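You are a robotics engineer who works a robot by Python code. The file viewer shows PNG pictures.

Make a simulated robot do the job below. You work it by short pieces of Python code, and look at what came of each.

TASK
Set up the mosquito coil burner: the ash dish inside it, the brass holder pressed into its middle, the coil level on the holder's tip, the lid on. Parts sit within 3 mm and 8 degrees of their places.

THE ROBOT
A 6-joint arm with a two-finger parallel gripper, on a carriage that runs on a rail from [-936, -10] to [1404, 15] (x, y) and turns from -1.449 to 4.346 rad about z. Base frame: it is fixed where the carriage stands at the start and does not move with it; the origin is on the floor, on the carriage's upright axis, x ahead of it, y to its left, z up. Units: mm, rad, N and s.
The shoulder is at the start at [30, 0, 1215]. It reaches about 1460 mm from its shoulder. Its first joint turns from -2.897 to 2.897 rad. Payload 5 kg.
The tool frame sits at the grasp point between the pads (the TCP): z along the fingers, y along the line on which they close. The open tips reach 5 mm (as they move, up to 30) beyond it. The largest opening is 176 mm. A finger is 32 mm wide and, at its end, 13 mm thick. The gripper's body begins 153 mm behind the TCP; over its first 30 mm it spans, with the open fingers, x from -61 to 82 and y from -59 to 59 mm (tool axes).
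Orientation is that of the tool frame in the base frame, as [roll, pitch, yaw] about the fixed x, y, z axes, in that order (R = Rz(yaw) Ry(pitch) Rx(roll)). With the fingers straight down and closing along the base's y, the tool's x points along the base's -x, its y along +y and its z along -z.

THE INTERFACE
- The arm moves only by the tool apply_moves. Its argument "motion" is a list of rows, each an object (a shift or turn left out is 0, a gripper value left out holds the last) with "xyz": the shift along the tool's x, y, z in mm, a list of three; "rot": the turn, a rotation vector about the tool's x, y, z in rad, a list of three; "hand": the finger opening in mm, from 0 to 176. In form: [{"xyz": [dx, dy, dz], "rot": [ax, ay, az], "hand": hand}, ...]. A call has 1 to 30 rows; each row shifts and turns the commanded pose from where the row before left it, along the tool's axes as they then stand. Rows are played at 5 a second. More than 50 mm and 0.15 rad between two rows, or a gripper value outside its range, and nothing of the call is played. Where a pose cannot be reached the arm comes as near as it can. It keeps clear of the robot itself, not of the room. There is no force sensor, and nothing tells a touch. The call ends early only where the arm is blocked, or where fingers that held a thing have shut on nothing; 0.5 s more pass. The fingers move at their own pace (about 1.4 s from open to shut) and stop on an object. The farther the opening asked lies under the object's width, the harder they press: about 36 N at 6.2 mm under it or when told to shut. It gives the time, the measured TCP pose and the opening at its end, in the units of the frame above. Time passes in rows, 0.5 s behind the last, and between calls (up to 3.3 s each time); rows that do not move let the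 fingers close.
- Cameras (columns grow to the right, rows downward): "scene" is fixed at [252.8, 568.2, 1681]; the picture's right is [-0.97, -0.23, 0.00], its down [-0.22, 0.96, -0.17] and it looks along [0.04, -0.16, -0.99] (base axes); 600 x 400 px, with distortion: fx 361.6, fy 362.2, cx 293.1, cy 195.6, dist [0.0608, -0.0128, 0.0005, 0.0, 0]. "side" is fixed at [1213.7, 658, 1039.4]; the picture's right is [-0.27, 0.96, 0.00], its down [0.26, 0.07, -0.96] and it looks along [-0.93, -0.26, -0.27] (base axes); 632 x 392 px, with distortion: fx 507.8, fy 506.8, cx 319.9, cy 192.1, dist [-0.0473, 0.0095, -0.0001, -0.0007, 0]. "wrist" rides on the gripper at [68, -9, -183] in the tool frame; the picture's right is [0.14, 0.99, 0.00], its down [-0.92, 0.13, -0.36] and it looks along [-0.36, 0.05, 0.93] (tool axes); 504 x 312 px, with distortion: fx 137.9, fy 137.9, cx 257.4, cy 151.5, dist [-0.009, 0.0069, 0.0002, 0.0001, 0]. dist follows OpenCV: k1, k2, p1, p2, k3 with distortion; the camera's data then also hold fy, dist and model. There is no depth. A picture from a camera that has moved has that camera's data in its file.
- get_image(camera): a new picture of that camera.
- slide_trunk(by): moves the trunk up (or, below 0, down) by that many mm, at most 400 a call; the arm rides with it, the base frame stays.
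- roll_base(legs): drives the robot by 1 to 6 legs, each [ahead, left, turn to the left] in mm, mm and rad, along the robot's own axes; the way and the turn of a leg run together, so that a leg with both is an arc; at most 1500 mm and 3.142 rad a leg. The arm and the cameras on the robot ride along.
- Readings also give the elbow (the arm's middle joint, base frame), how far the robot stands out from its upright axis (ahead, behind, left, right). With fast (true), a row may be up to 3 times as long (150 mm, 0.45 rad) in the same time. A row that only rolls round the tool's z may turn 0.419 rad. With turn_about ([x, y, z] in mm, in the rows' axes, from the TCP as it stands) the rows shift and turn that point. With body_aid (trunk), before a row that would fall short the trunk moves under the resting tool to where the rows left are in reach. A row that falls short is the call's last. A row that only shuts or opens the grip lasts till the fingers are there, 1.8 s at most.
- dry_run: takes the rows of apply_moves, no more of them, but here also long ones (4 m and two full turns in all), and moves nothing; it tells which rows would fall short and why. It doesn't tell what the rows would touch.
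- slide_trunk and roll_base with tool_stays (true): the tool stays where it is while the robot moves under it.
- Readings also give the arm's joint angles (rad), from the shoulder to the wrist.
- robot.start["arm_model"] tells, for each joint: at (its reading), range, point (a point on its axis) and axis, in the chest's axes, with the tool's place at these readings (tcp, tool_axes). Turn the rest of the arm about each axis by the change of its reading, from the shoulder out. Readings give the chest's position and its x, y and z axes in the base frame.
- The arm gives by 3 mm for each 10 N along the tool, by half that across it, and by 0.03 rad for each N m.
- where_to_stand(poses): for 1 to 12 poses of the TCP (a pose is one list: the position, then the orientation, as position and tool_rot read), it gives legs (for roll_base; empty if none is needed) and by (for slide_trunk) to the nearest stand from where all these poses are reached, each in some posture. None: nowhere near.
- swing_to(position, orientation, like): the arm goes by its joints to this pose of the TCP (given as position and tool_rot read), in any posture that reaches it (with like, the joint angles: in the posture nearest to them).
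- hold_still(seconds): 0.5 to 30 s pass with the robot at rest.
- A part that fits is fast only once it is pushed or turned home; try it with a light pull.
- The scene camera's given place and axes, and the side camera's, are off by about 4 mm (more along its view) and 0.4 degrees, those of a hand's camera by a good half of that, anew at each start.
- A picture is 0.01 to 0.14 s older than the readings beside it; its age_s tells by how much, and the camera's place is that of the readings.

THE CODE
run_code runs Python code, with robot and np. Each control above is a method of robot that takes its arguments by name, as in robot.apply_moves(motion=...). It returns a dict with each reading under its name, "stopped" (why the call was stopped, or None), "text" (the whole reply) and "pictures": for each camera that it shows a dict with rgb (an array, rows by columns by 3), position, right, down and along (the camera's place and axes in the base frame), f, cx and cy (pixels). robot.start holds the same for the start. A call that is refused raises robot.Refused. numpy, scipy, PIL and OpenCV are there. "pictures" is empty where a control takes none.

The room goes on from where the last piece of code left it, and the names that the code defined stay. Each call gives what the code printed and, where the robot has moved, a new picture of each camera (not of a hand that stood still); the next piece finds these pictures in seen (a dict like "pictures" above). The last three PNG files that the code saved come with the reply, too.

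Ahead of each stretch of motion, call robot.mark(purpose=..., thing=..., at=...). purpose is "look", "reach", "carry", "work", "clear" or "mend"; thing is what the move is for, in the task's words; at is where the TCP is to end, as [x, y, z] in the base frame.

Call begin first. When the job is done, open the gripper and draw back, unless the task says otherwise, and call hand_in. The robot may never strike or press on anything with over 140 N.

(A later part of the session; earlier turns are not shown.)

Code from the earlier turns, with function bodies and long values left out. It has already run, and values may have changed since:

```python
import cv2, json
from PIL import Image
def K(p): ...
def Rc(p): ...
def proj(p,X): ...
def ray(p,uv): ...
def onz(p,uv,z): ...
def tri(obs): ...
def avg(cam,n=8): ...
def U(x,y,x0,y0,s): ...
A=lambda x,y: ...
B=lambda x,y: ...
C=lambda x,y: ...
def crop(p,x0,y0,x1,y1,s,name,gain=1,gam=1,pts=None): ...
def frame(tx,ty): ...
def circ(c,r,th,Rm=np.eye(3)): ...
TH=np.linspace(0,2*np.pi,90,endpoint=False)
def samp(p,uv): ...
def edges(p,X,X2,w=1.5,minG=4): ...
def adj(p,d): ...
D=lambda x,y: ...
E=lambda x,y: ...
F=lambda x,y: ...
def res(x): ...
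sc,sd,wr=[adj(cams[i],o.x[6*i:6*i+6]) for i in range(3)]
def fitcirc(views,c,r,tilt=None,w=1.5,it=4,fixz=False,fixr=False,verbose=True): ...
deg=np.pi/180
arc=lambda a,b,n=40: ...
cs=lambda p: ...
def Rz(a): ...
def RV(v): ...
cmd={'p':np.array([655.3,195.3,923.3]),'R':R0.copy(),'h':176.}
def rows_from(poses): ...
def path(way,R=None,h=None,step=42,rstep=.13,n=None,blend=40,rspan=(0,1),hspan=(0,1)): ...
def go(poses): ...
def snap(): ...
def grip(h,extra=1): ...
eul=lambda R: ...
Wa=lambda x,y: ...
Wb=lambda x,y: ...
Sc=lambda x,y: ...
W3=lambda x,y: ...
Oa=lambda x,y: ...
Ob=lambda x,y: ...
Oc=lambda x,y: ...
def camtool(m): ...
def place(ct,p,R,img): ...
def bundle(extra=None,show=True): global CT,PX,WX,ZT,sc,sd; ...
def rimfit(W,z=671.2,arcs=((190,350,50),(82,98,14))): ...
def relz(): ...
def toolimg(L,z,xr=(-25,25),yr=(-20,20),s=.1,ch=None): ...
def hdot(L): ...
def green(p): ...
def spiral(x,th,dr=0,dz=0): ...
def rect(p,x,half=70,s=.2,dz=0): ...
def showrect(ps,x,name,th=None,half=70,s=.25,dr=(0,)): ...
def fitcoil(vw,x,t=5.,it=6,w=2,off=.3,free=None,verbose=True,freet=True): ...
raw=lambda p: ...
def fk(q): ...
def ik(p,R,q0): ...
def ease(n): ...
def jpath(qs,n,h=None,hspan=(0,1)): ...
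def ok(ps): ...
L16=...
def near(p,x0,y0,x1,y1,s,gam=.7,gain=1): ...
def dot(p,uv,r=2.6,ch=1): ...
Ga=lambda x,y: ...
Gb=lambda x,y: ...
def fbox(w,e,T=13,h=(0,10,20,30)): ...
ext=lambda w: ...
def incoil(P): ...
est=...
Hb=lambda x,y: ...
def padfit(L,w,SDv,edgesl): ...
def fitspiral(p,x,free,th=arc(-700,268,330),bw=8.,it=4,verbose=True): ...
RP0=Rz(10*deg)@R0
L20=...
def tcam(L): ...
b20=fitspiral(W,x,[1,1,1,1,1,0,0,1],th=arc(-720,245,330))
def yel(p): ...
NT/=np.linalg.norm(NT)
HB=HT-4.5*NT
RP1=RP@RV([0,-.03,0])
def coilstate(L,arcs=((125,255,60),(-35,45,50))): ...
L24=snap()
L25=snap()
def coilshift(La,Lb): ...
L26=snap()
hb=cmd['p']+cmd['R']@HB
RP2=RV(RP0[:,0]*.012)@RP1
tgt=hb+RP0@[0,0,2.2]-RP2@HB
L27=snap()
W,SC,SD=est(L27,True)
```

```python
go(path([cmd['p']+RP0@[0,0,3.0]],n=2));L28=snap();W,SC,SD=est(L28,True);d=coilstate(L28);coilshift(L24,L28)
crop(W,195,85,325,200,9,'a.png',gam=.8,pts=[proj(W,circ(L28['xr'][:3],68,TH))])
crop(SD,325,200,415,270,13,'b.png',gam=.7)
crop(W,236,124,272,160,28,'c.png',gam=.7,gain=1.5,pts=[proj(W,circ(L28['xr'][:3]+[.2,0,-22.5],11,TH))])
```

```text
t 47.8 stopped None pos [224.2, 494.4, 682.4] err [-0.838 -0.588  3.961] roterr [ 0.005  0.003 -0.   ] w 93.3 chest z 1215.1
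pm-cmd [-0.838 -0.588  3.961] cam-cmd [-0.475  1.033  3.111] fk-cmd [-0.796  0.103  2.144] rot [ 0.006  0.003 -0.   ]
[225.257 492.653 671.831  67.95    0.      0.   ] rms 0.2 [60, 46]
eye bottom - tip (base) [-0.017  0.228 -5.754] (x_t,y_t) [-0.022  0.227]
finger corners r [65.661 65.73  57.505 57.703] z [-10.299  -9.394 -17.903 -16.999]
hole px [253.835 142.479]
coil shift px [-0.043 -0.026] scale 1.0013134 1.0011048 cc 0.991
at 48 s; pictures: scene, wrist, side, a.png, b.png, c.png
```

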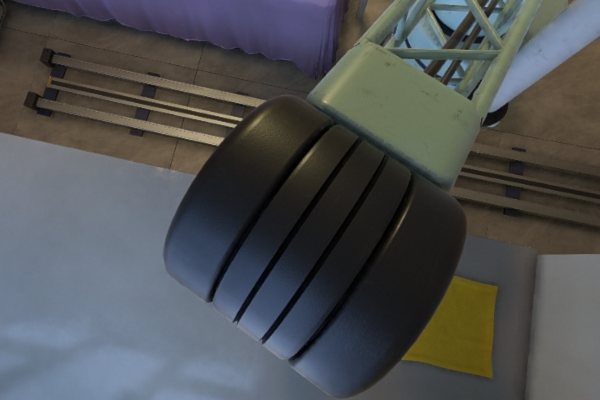

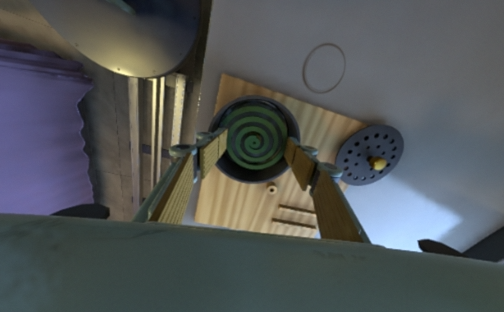

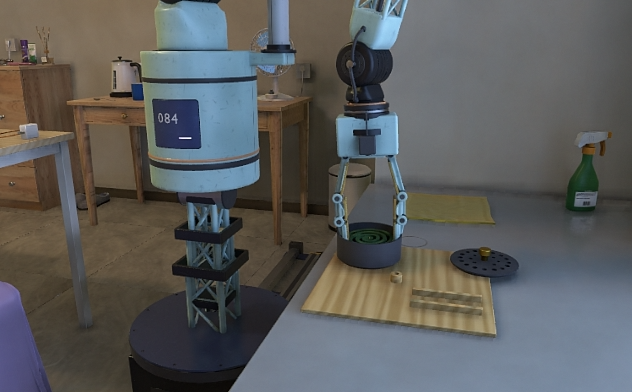

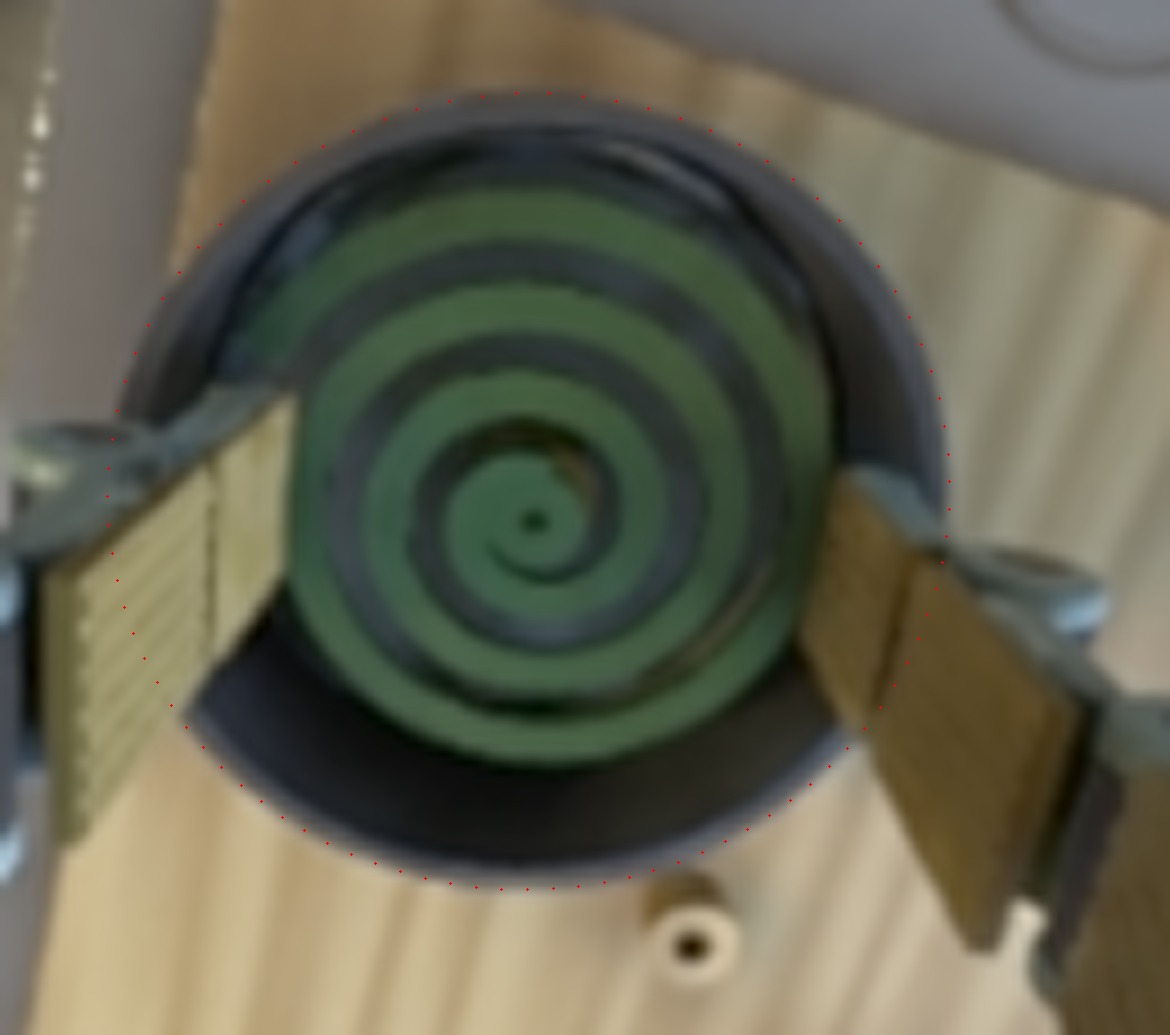

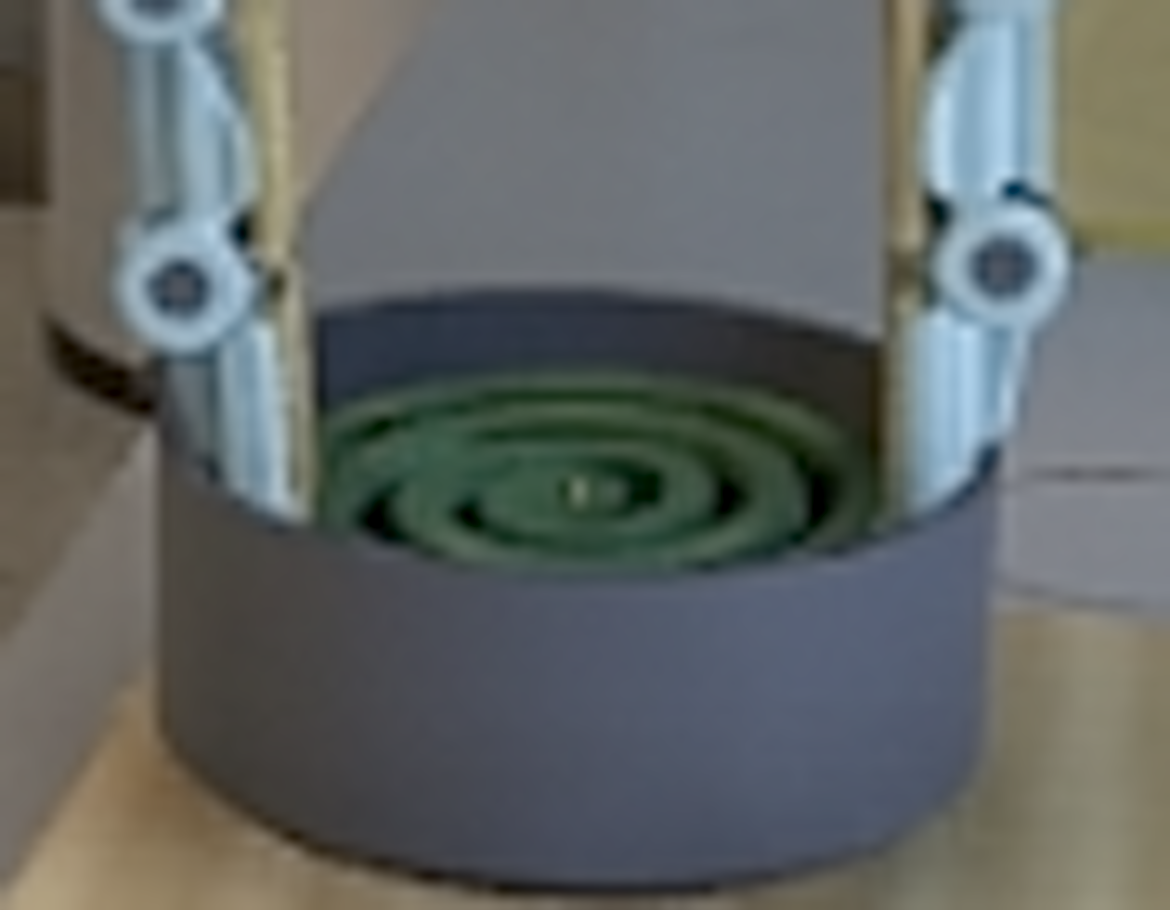

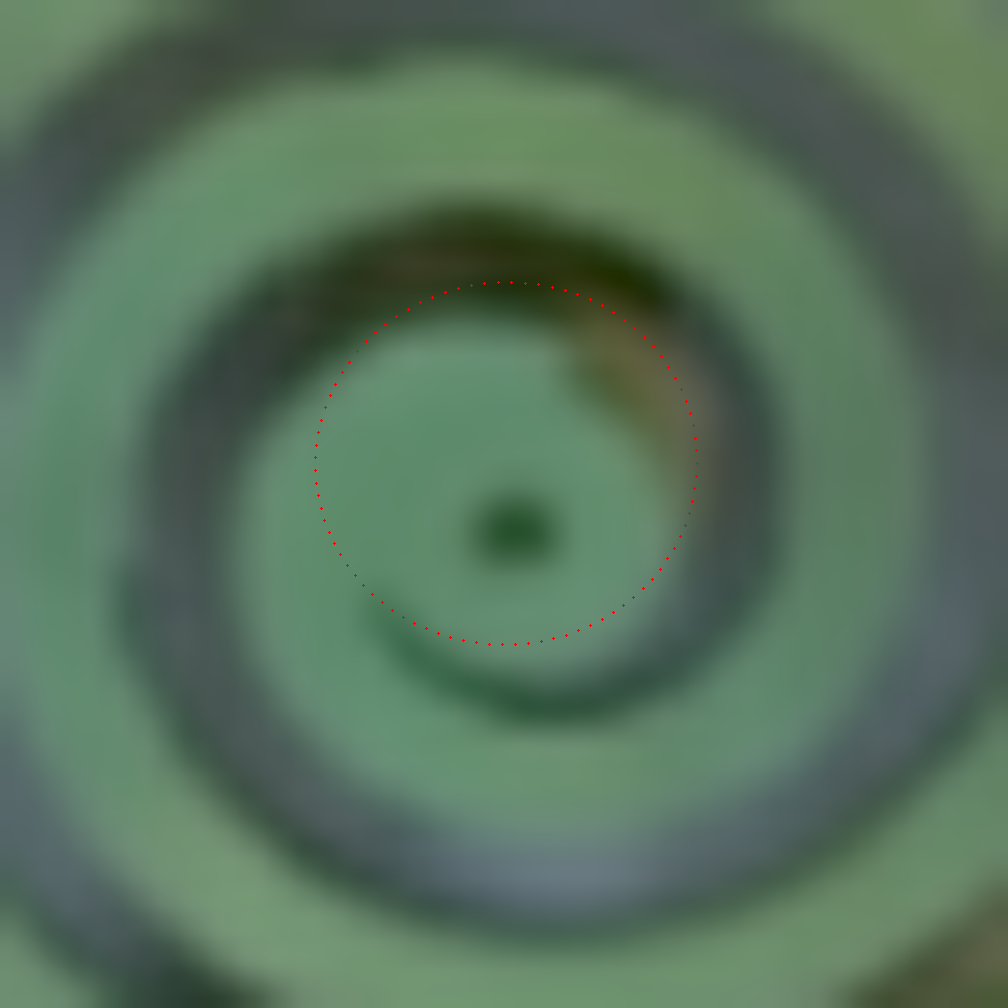

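```python
robot.mark(purpose='clear',thing='coil',at=(cmd['p']+[0,0,40]).tolist())
tgt=cmd['p']+RP0@[0,-.7,-1.5]
go([(tgt,cmd['R'],95.0),(tgt,cmd['R'],None)]);L29=snap();W,SC,SD=est(L29,True);d=coilstate(L29);coilshift(L28,L29)
def coilpose(L,x0):
    x=np.r_[x0[:5],b20[5:7]]
    b=fitspiral(L['W'],x,[1,1,1,1,1,0,0,1],th=arc(-720,245,330),it=6);print('coil top centre - rim centre',b[:3]-L['xr'][:3],'tilt',b[3:5]);return b
b28=coilpose(L28,np.r_[L28['xr'][:3]-[0,0,12],.03,.03]);b29=coilpose(L29,np.r_[L29['xr'][:3]-[0,0,15],0,0])
crop(W,195,85,325,200,9,'a.png',gam=.8,pts=[proj(W,circ(L29['xr'][:3],68,TH))])
crop(SD,325,200,415,270,13,'b.png',gam=.7)
```

```text
t 49.0 stopped None pos [224.2, 494.4, 682.4] err [-0.96   0.101  2.461] roterr [ 0.004  0.002 -0.002] w 93.3 chest z 1215.1
pm-cmd [-0.96   0.101  2.461] cam-cmd [-0.664  0.458  1.813] fk-cmd [-1.266 -0.141  0.577] rot [ 0.004  0.002 -0.003]
[225.113 492.238 672.227  67.95    0.      0.   ] rms 0.19 [60, 46]
eye bottom - tip (base) [ 0.11  -0.035 -6.044] (x_t,y_t) [-0.102 -0.054]
finger corners r [65.381 65.489 57.755 57.996] z [-10.708  -9.787 -18.105 -17.183]
hole px [253.791 142.468]
coil shift px [0.003 0.026] scale 1.0004982 0.99891376 cc 0.998
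[224.812 492.679 661.171   0.036   0.014  46.157  14.03    7.704] rms 0.27 658
coil top centre - rim centre [ -0.446   0.025 -10.66 ] tilt [0.036 0.014]
[224.776 492.018 661.337   0.039   0.014  46.157  14.03    7.71 ] rms 0.24 660
coil top centre - rim centre [ -0.337  -0.22  -10.89 ] tilt [0.039 0.014]
at 49 s; pictures: scene, wrist, side, a.png, b.png
```

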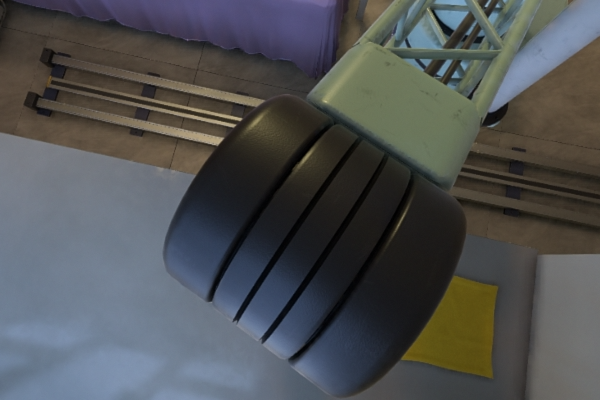

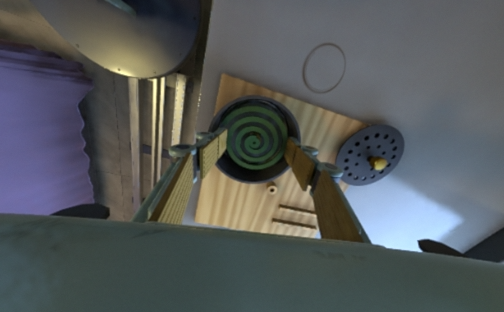

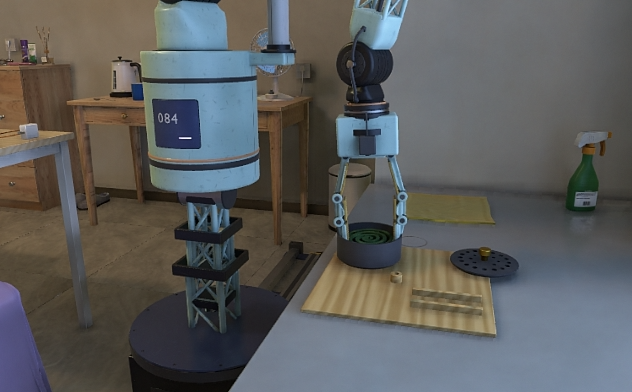

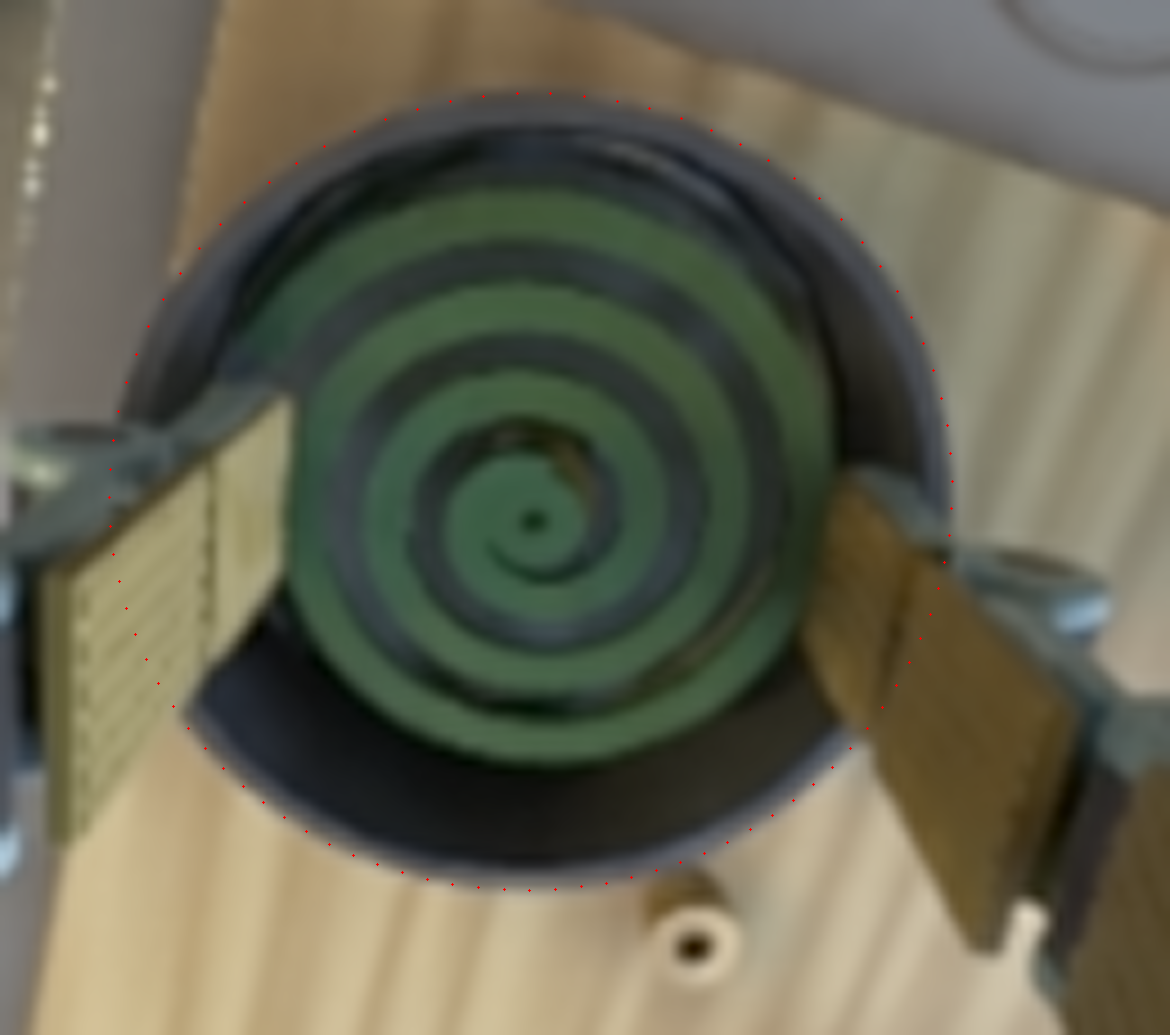

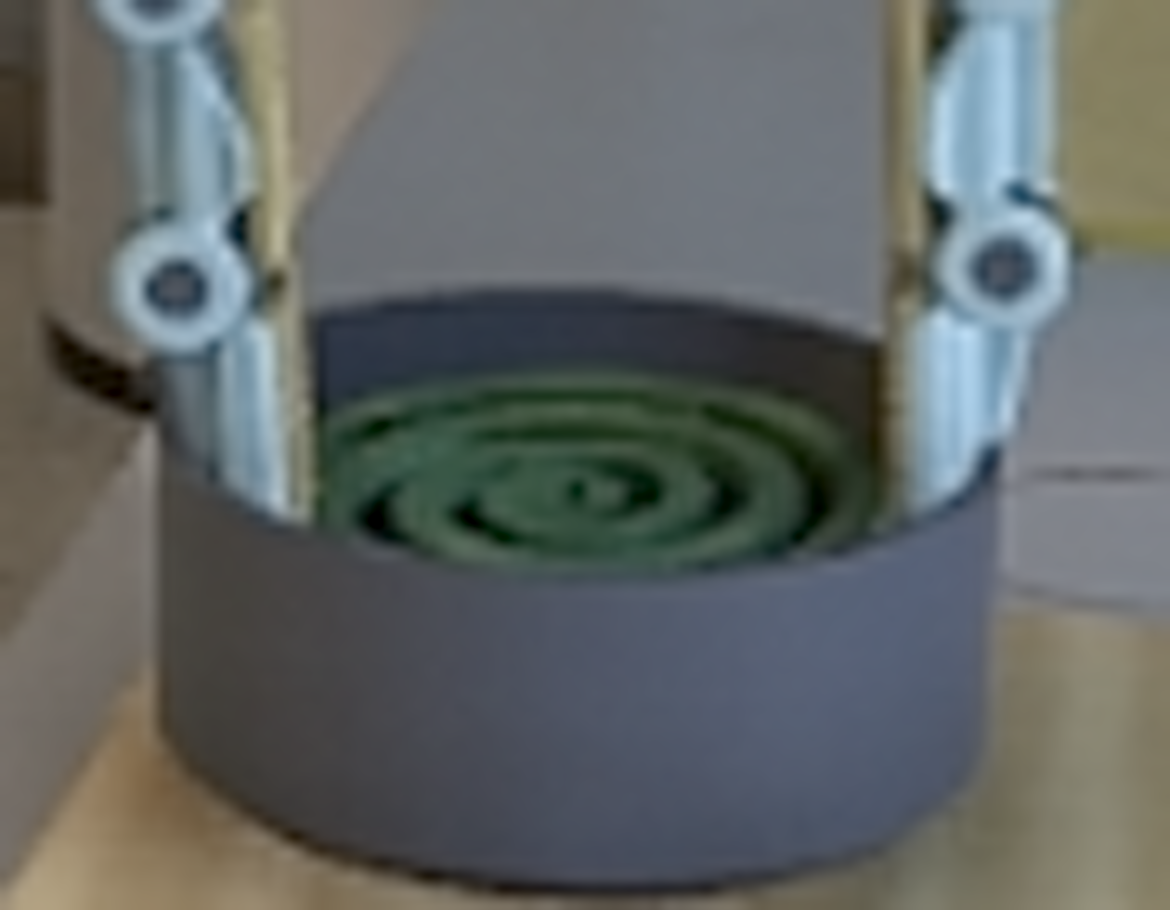

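```python
def burner_side(L):
    SDv=dict(sd,rgbf=L['sd']['rgbf']);out=[]
    for a in(99.5,-80.5):
        z=np.linspace(630,660,14);X=np.c_[224.3+68*np.cos(a*deg)+0*z,492.3+68*np.sin(a*deg)+0*z,z]
        e,n,okk=edges(SDv,X,X+[0,0,.1],1.5);out.append(np.mean((e-proj(SDv,X))[okk,0]).round(2))
    return out
for L in(L16,L20,L24,L25,L26,L27,L28,L29):print(burner_side(L))
go(path([cmd['p']-cmd['R'][:,2]*7],n=3));L30=snap();W,SC,SD=est(L30,True);d=coilstate(L30);print(burner_side(L30))
b30=coilpose(L30,np.r_[L30['xr'][:3]-[0,0,14],0,0])
crop(W,195,85,325,200,9,'a.png',gam=.8,pts=[proj(W,circ(L30['xr'][:3],68,TH))])
crop(SD,325,200,415,270,13,'b.png',gam=.7)
```

```text
[np.float64(-0.41), np.float64(-0.04)]
[np.float64(-0.42), np.float64(-0.04)]
[np.float64(-0.42), np.float64(-0.06)]
[np.float64(-0.46), np.float64(-0.06)]
[np.float64(-0.41), np.float64(-0.04)]
[np.float64(-0.39), np.float64(-0.04)]
[np.float64(-0.36), np.float64(-0.04)]
[np.float64(-0.26), np.float64(-0.02)]
t 50.1 stopped None pos [223.4, 492.2, 686.8] err [-1.623 -1.664 -0.124] roterr [-0.002  0.004 -0.001] w 93.3 chest z 1215.1
pm-cmd [-1.623 -1.664 -0.124] cam-cmd [-0.42   1.704 -0.125] fk-cmd [-0.948  0.015 -0.999] rot [-0.001  0.003 -0.001]
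[224.971 491.932 672.276  67.95    0.      0.   ] rms 0.2 [60, 43]
eye bottom - tip (base) [-0.127 -0.553 -1.359] (x_t,y_t) [ 0.221 -0.522]
finger corners r [65.027 64.988 58.301 58.358] z [ -6.282  -5.43  -13.128 -12.276]
hole px [253.871 142.456]
[np.float64(-0.34), np.float64(-0.04)]
[224.404 491.136 666.017   0.041   0.013  46.157  14.03    7.745] rms 0.24 660
coil top centre - rim centre [-0.567 -0.797 -6.259] tilt [0.041 0.013]
at 50 s; pictures: scene, wrist, side, a.png, b.png
```

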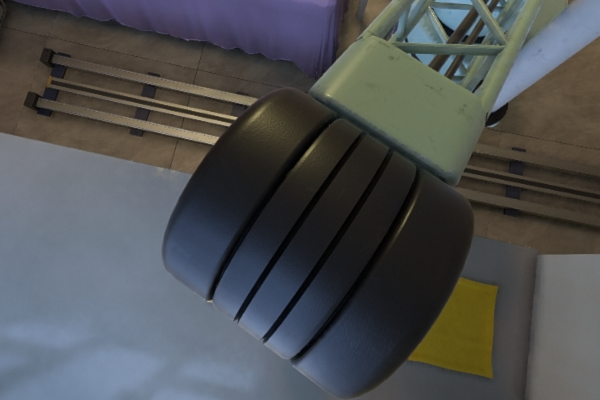

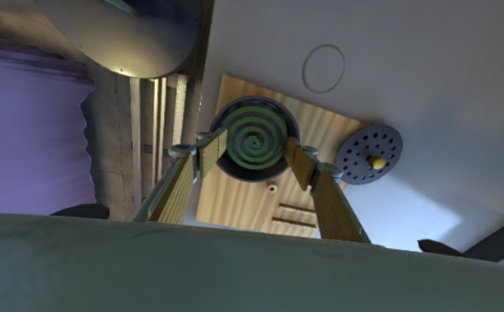

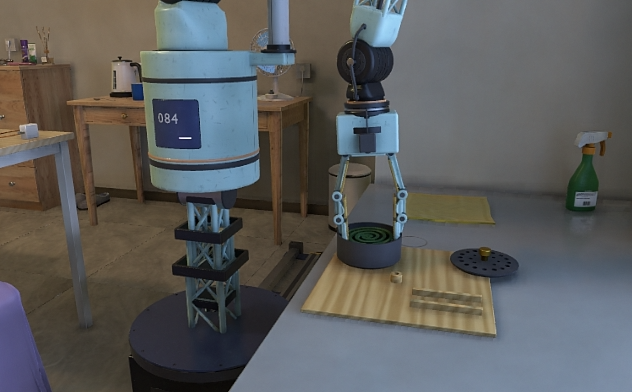

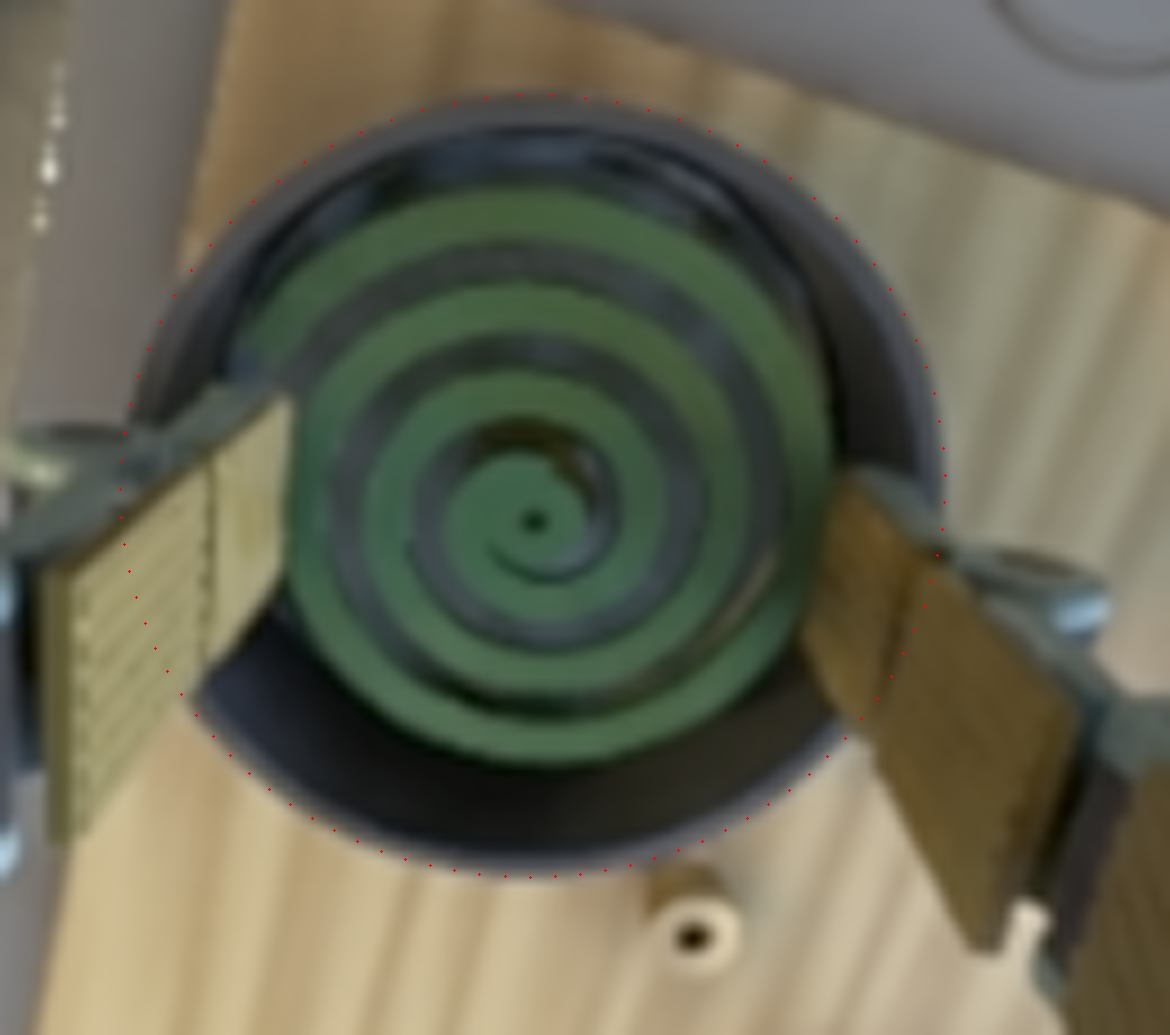

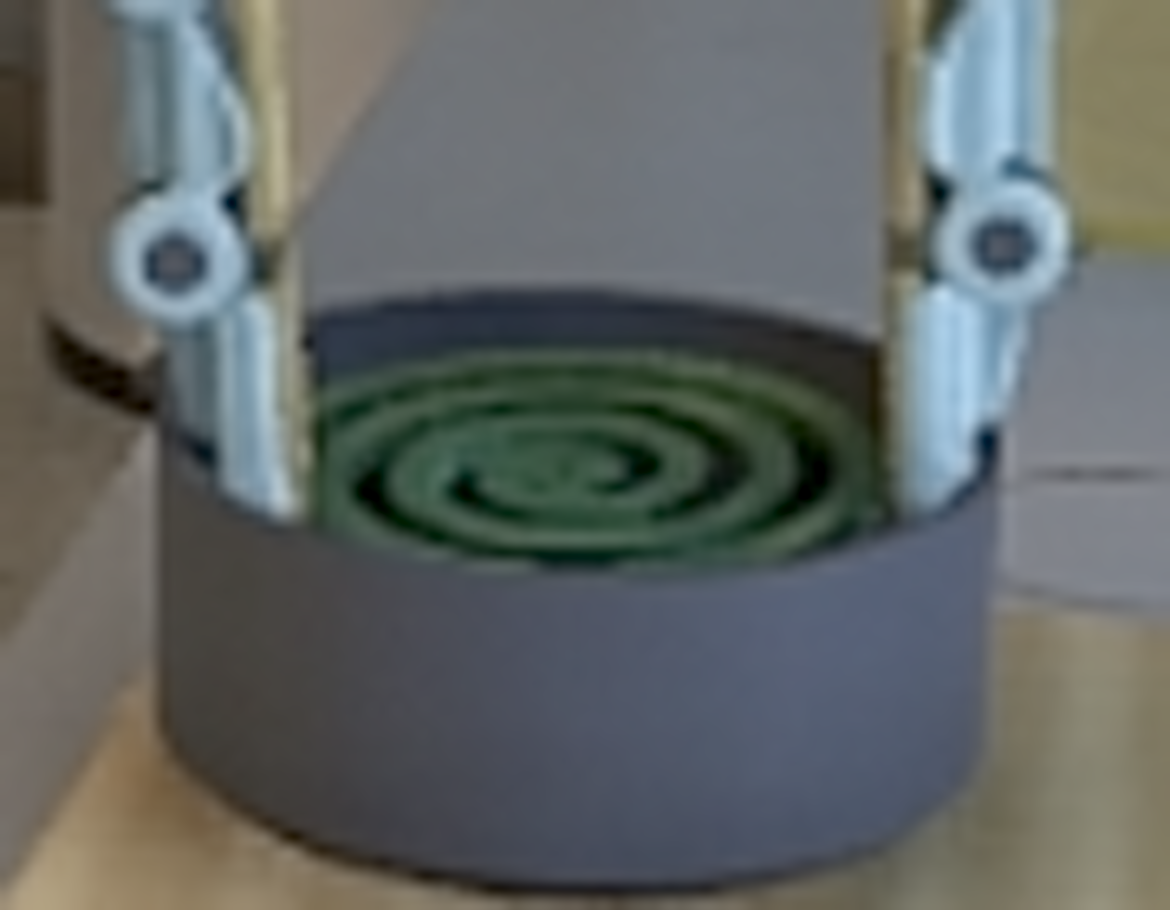

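```python
tgt=L29['p']+RP0@[0,.3,0]
robot.mark(purpose='mend',thing='coil',at=tgt.tolist())
go(path([tgt],n=3));L31=snap();W,SC,SD=est(L31,True);d=coilstate(L31);coilshift(L29,L31)
if d[2]<-4:
    robot.mark(purpose='clear',thing='coil',at=(cmd['p']+[0,0,40]).tolist())
    tgt=cmd['p']+RP0@[0,-.9,0]
    go([(tgt,cmd['R'],98.1),(tgt,cmd['R'],None)]);L32=snap();W,SC,SD=est(L32,True);d=coilstate(L32);print(burner_side(L32))
    b32=coilpose(L32,np.r_[L32['xr'][:3]-[0,0,15],0,0])
crop(W,195,85,325,200,9,'a.png',gam=.8)
crop(SD,325,200,415,270,13,'b.png',gam=.7)
```

```text
t 51.0 stopped None pos [223.5, 495.4, 682.4] err [-1.608  0.806  2.461] roterr [-0.002  0.001  0.001] w 93.3 chest z 1215.1
pm-cmd [-1.608  0.806  2.461] cam-cmd [-1.062 -0.483  2.788] fk-cmd [-1.867  0.198  1.739] rot [-0.003  0.002 -0.   ]
[224.678 492.633 671.442  67.95    0.      0.   ] rms 0.21 [60, 45]
eye bottom - tip (base) [-0.021 -0.443 -4.754] (x_t,y_t) [ 0.097 -0.433]
finger corners r [65.099 65.12  58.184 58.307] z [ -9.859  -8.972 -16.396 -15.509]
hole px [253.795 142.45 ]
coil shift px [-0.021  0.014] scale 0.99862444 0.99944395 cc 0.995
t 51.8 stopped None pos [224.3, 494.4, 680.0] err [-0.964  0.692  0.061] roterr [-0.001  0.001  0.001] w 98.4 chest z 1215.1
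pm-cmd [-0.964  0.692  0.061] cam-cmd [-1.428  1.294  0.891] fk-cmd [-2.089 -0.684  0.488] rot [-0.001  0.001  0.001]
[224.902 492.934 670.647  67.95    0.      0.   ] rms 0.23 [60, 45]
eye bottom - tip (base) [ 0.069 -0.747 -6.111] (x_t,y_t) [ 0.062 -0.748]
finger corners r [64.776 64.81  58.476 58.619] z [-11.118 -10.201 -17.869 -16.952]
hole px [254.218 142.726]
[np.float64(-0.36), np.float64(-0.04)]
[224.424 492.506 660.84    0.029   0.015  46.157  14.03    7.694] rms 0.26 660
coil top centre - rim centre [-0.478 -0.428 -9.808] tilt [0.029 0.015]
at 52 s; pictures: scene, wrist, side, a.png, b.png
```

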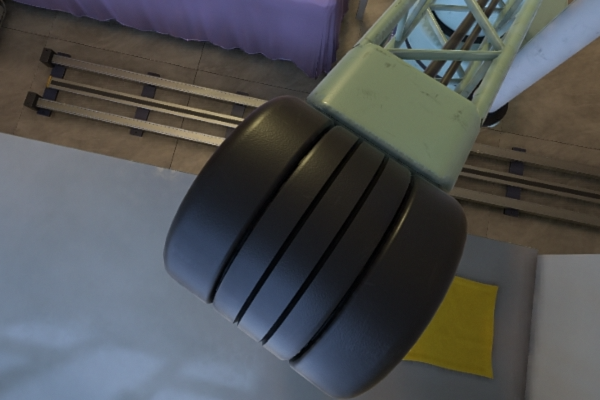

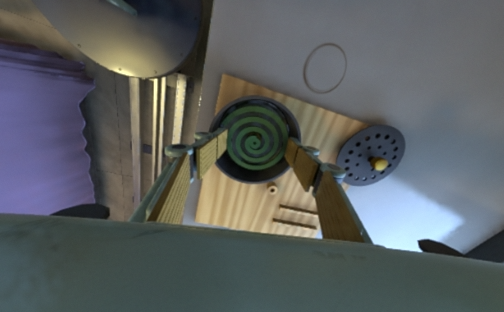

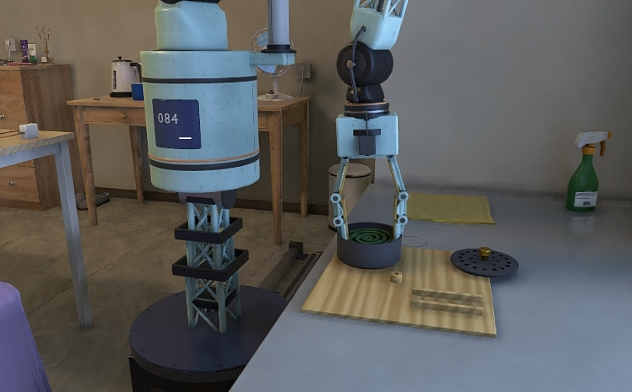

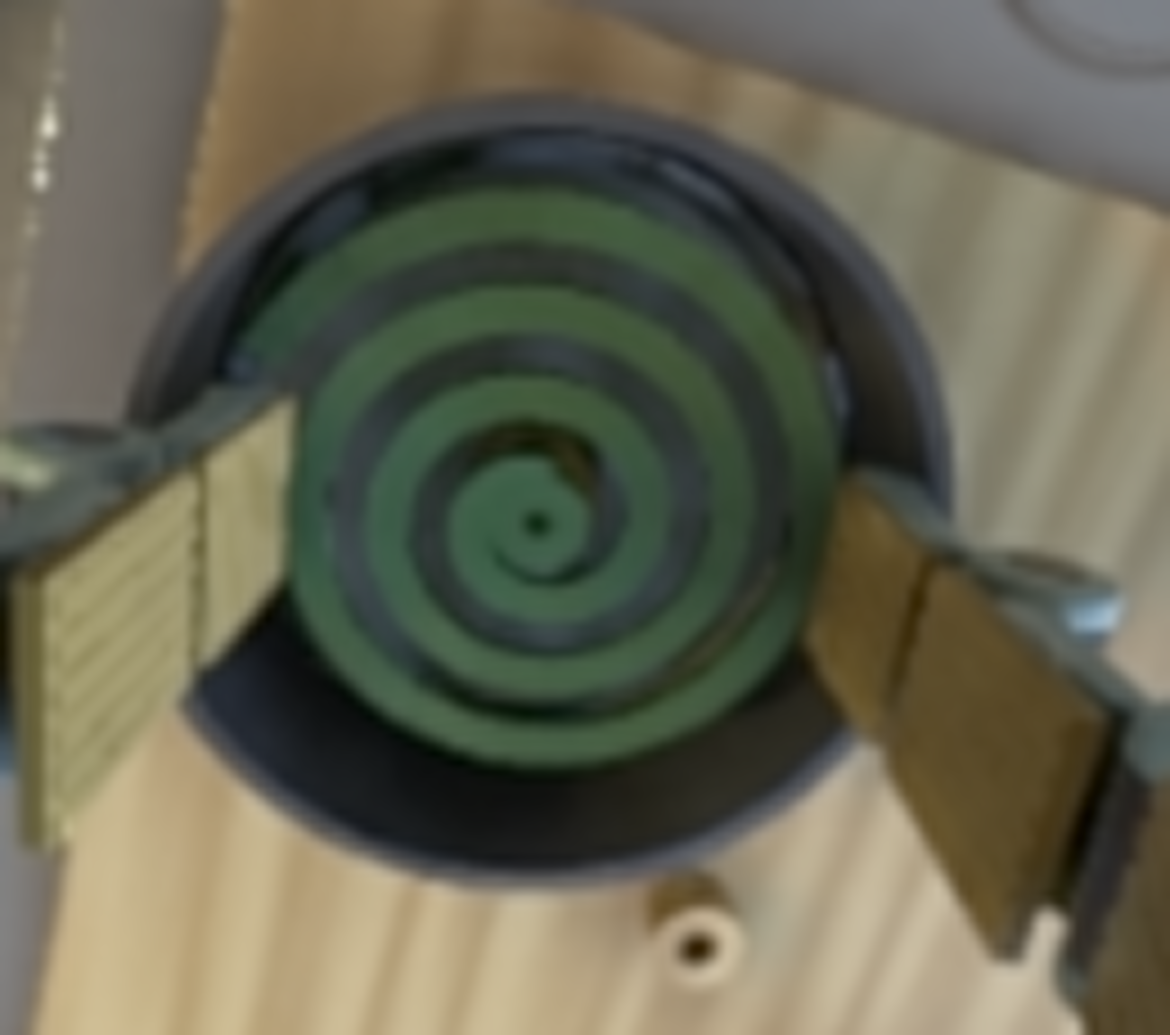

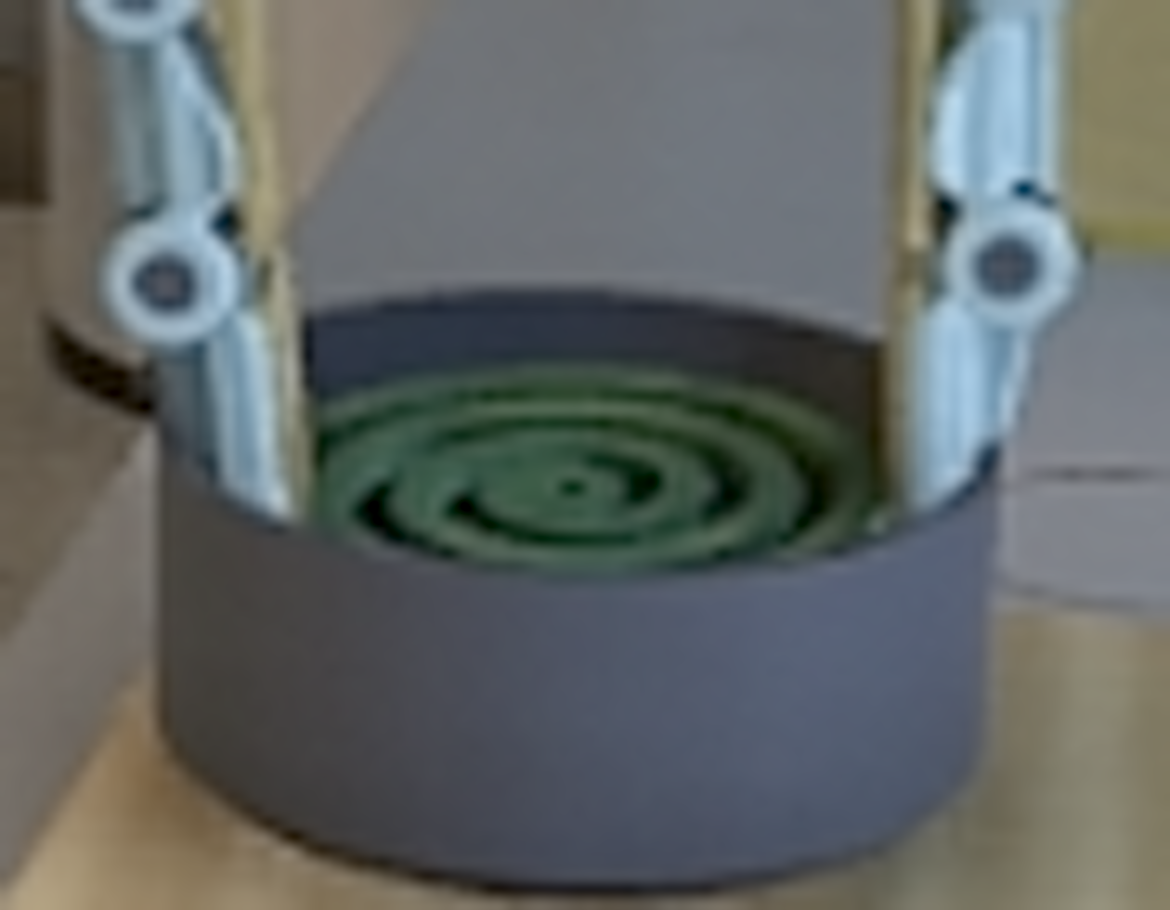

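```python
ims=[]
for L in(L27,L30,L31,L32):
    im,xs,ys=toolimg(L,23.5,xr=(-24,24),yr=(-75,75),s=.125)
    im=(np.clip(im*1.3/255,0,1)**.7*255).astype(np.uint8).copy()
    for y in(-49.2,-46.65,46.65,49.2):
        for x in(-15.5,0,15.5):cv2.circle(im,(int((y+75)/.125),int((24-x)/.125)),2,(255,0,0),-1)
    ims.append(im)
Image.fromarray(np.vstack(ims[:2])).save('a.png');Image.fromarray(np.vstack(ims[2:])).save('b.png')
for L in(L20,L27,L28,L29,L30,L31,L32):
    SDv=dict(sd,rgbf=L['sd']['rgbf']);p,R=L['T'];o=[]
    for hz in(44,88):
        yy=[]
        for sy in(-1,1):
            X=p+R@[-19,sy*(46.65+17.5),23.8-hz];d=dot(SDv,proj(SDv,X)[0],3.0,2)
            rr=R.T@ray(SDv,d)[0];o_=R.T@(SDv['position']-p);yy.append((o_+rr*(-19-o_[0])/rr[0])[1])
        o+=[yy[1]-yy[0]]
    print(L['h'],L['r']['width'],np.round(o,2))
```

```text
90 93.3 [128.92 131.26]
90 93.3 [128.96 131.34]
90 93.3 [128.83 130.98]
95.0 93.3 [129.43 131.44]
95.0 93.3 [129.55 131.68]
95.0 93.3 [129.62 131.72]
98.1 98.4 [131.65 112.96]
at 52 s; pictures: a.png, b.png
```

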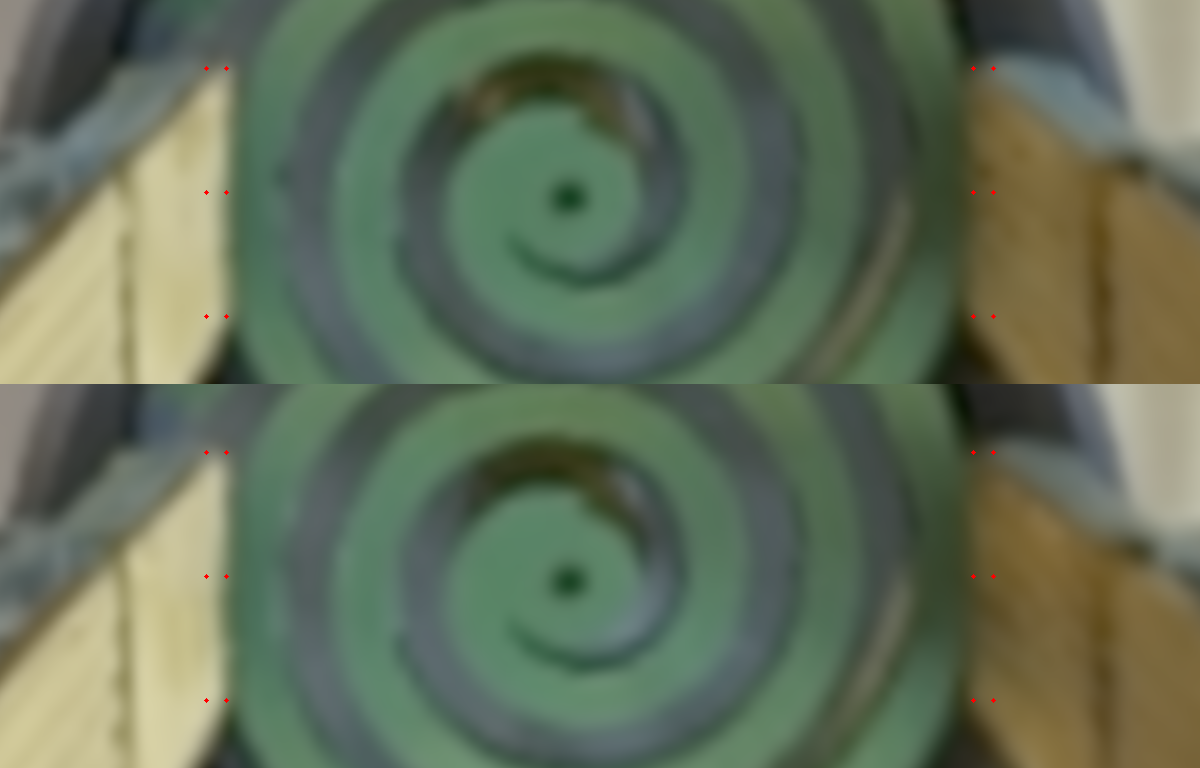

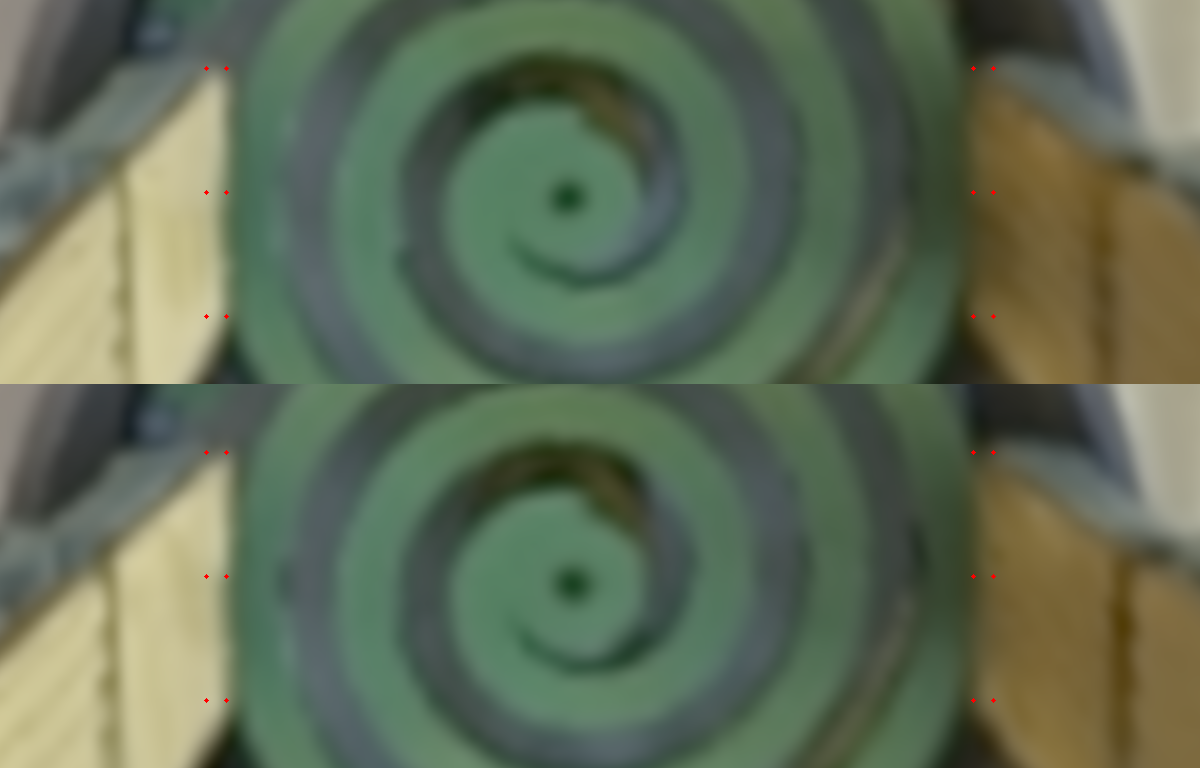

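```python
piv=np.array([0,60,23.]);pw=cmd['p']+cmd['R']@piv
RP3=RV(RP0[:,0]*.04)@cmd['R']
go(path([pw+[0,0,1]-RP3@piv],R=RP3,n=3));L33=snap();W,SC,SD=est(L33,True);d=coilstate(L33);print(burner_side(L33))
b33=coilpose(L33,np.r_[L33['xr'][:3]-[0,0,14],0,0])
crop(W,195,85,325,200,9,'a.png',gam=.8)
crop(SD,325,200,415,270,13,'b.png',gam=.7)
```

```text
t 52.6 stopped None pos [224.1, 495.4, 682.1] err [-1.02   0.877 -1.272] roterr [ 0.006  0.002 -0.   ] w 98.0 chest z 1215.1
pm-cmd [-1.02   0.877 -1.272] cam-cmd [-0.525 -0.647  0.713] fk-cmd [-0.923 -1.039 -0.612] rot [ 0.006  0.002 -0.001]
[225.22  492.704 671.578  67.95    0.      0.   ] rms 0.17 [60, 45]
eye bottom - tip (base) [ 0.177 -1.42  -4.265] (x_t,y_t) [ 0.072 -1.429]
finger corners r [64.261 64.32  59.142 59.252] z [-11.327 -10.407 -14.232 -13.312]
hole px [254.3  142.73]
[np.float64(-0.38), np.float64(-0.04)]
[224.752 491.964 663.72   -0.004   0.013  46.157  14.03    7.667] rms 0.25 660
coil top centre - rim centre [-0.468 -0.74  -7.859] tilt [-0.004  0.013]
at 53 s; pictures: scene, wrist, side, a.png, b.png
```

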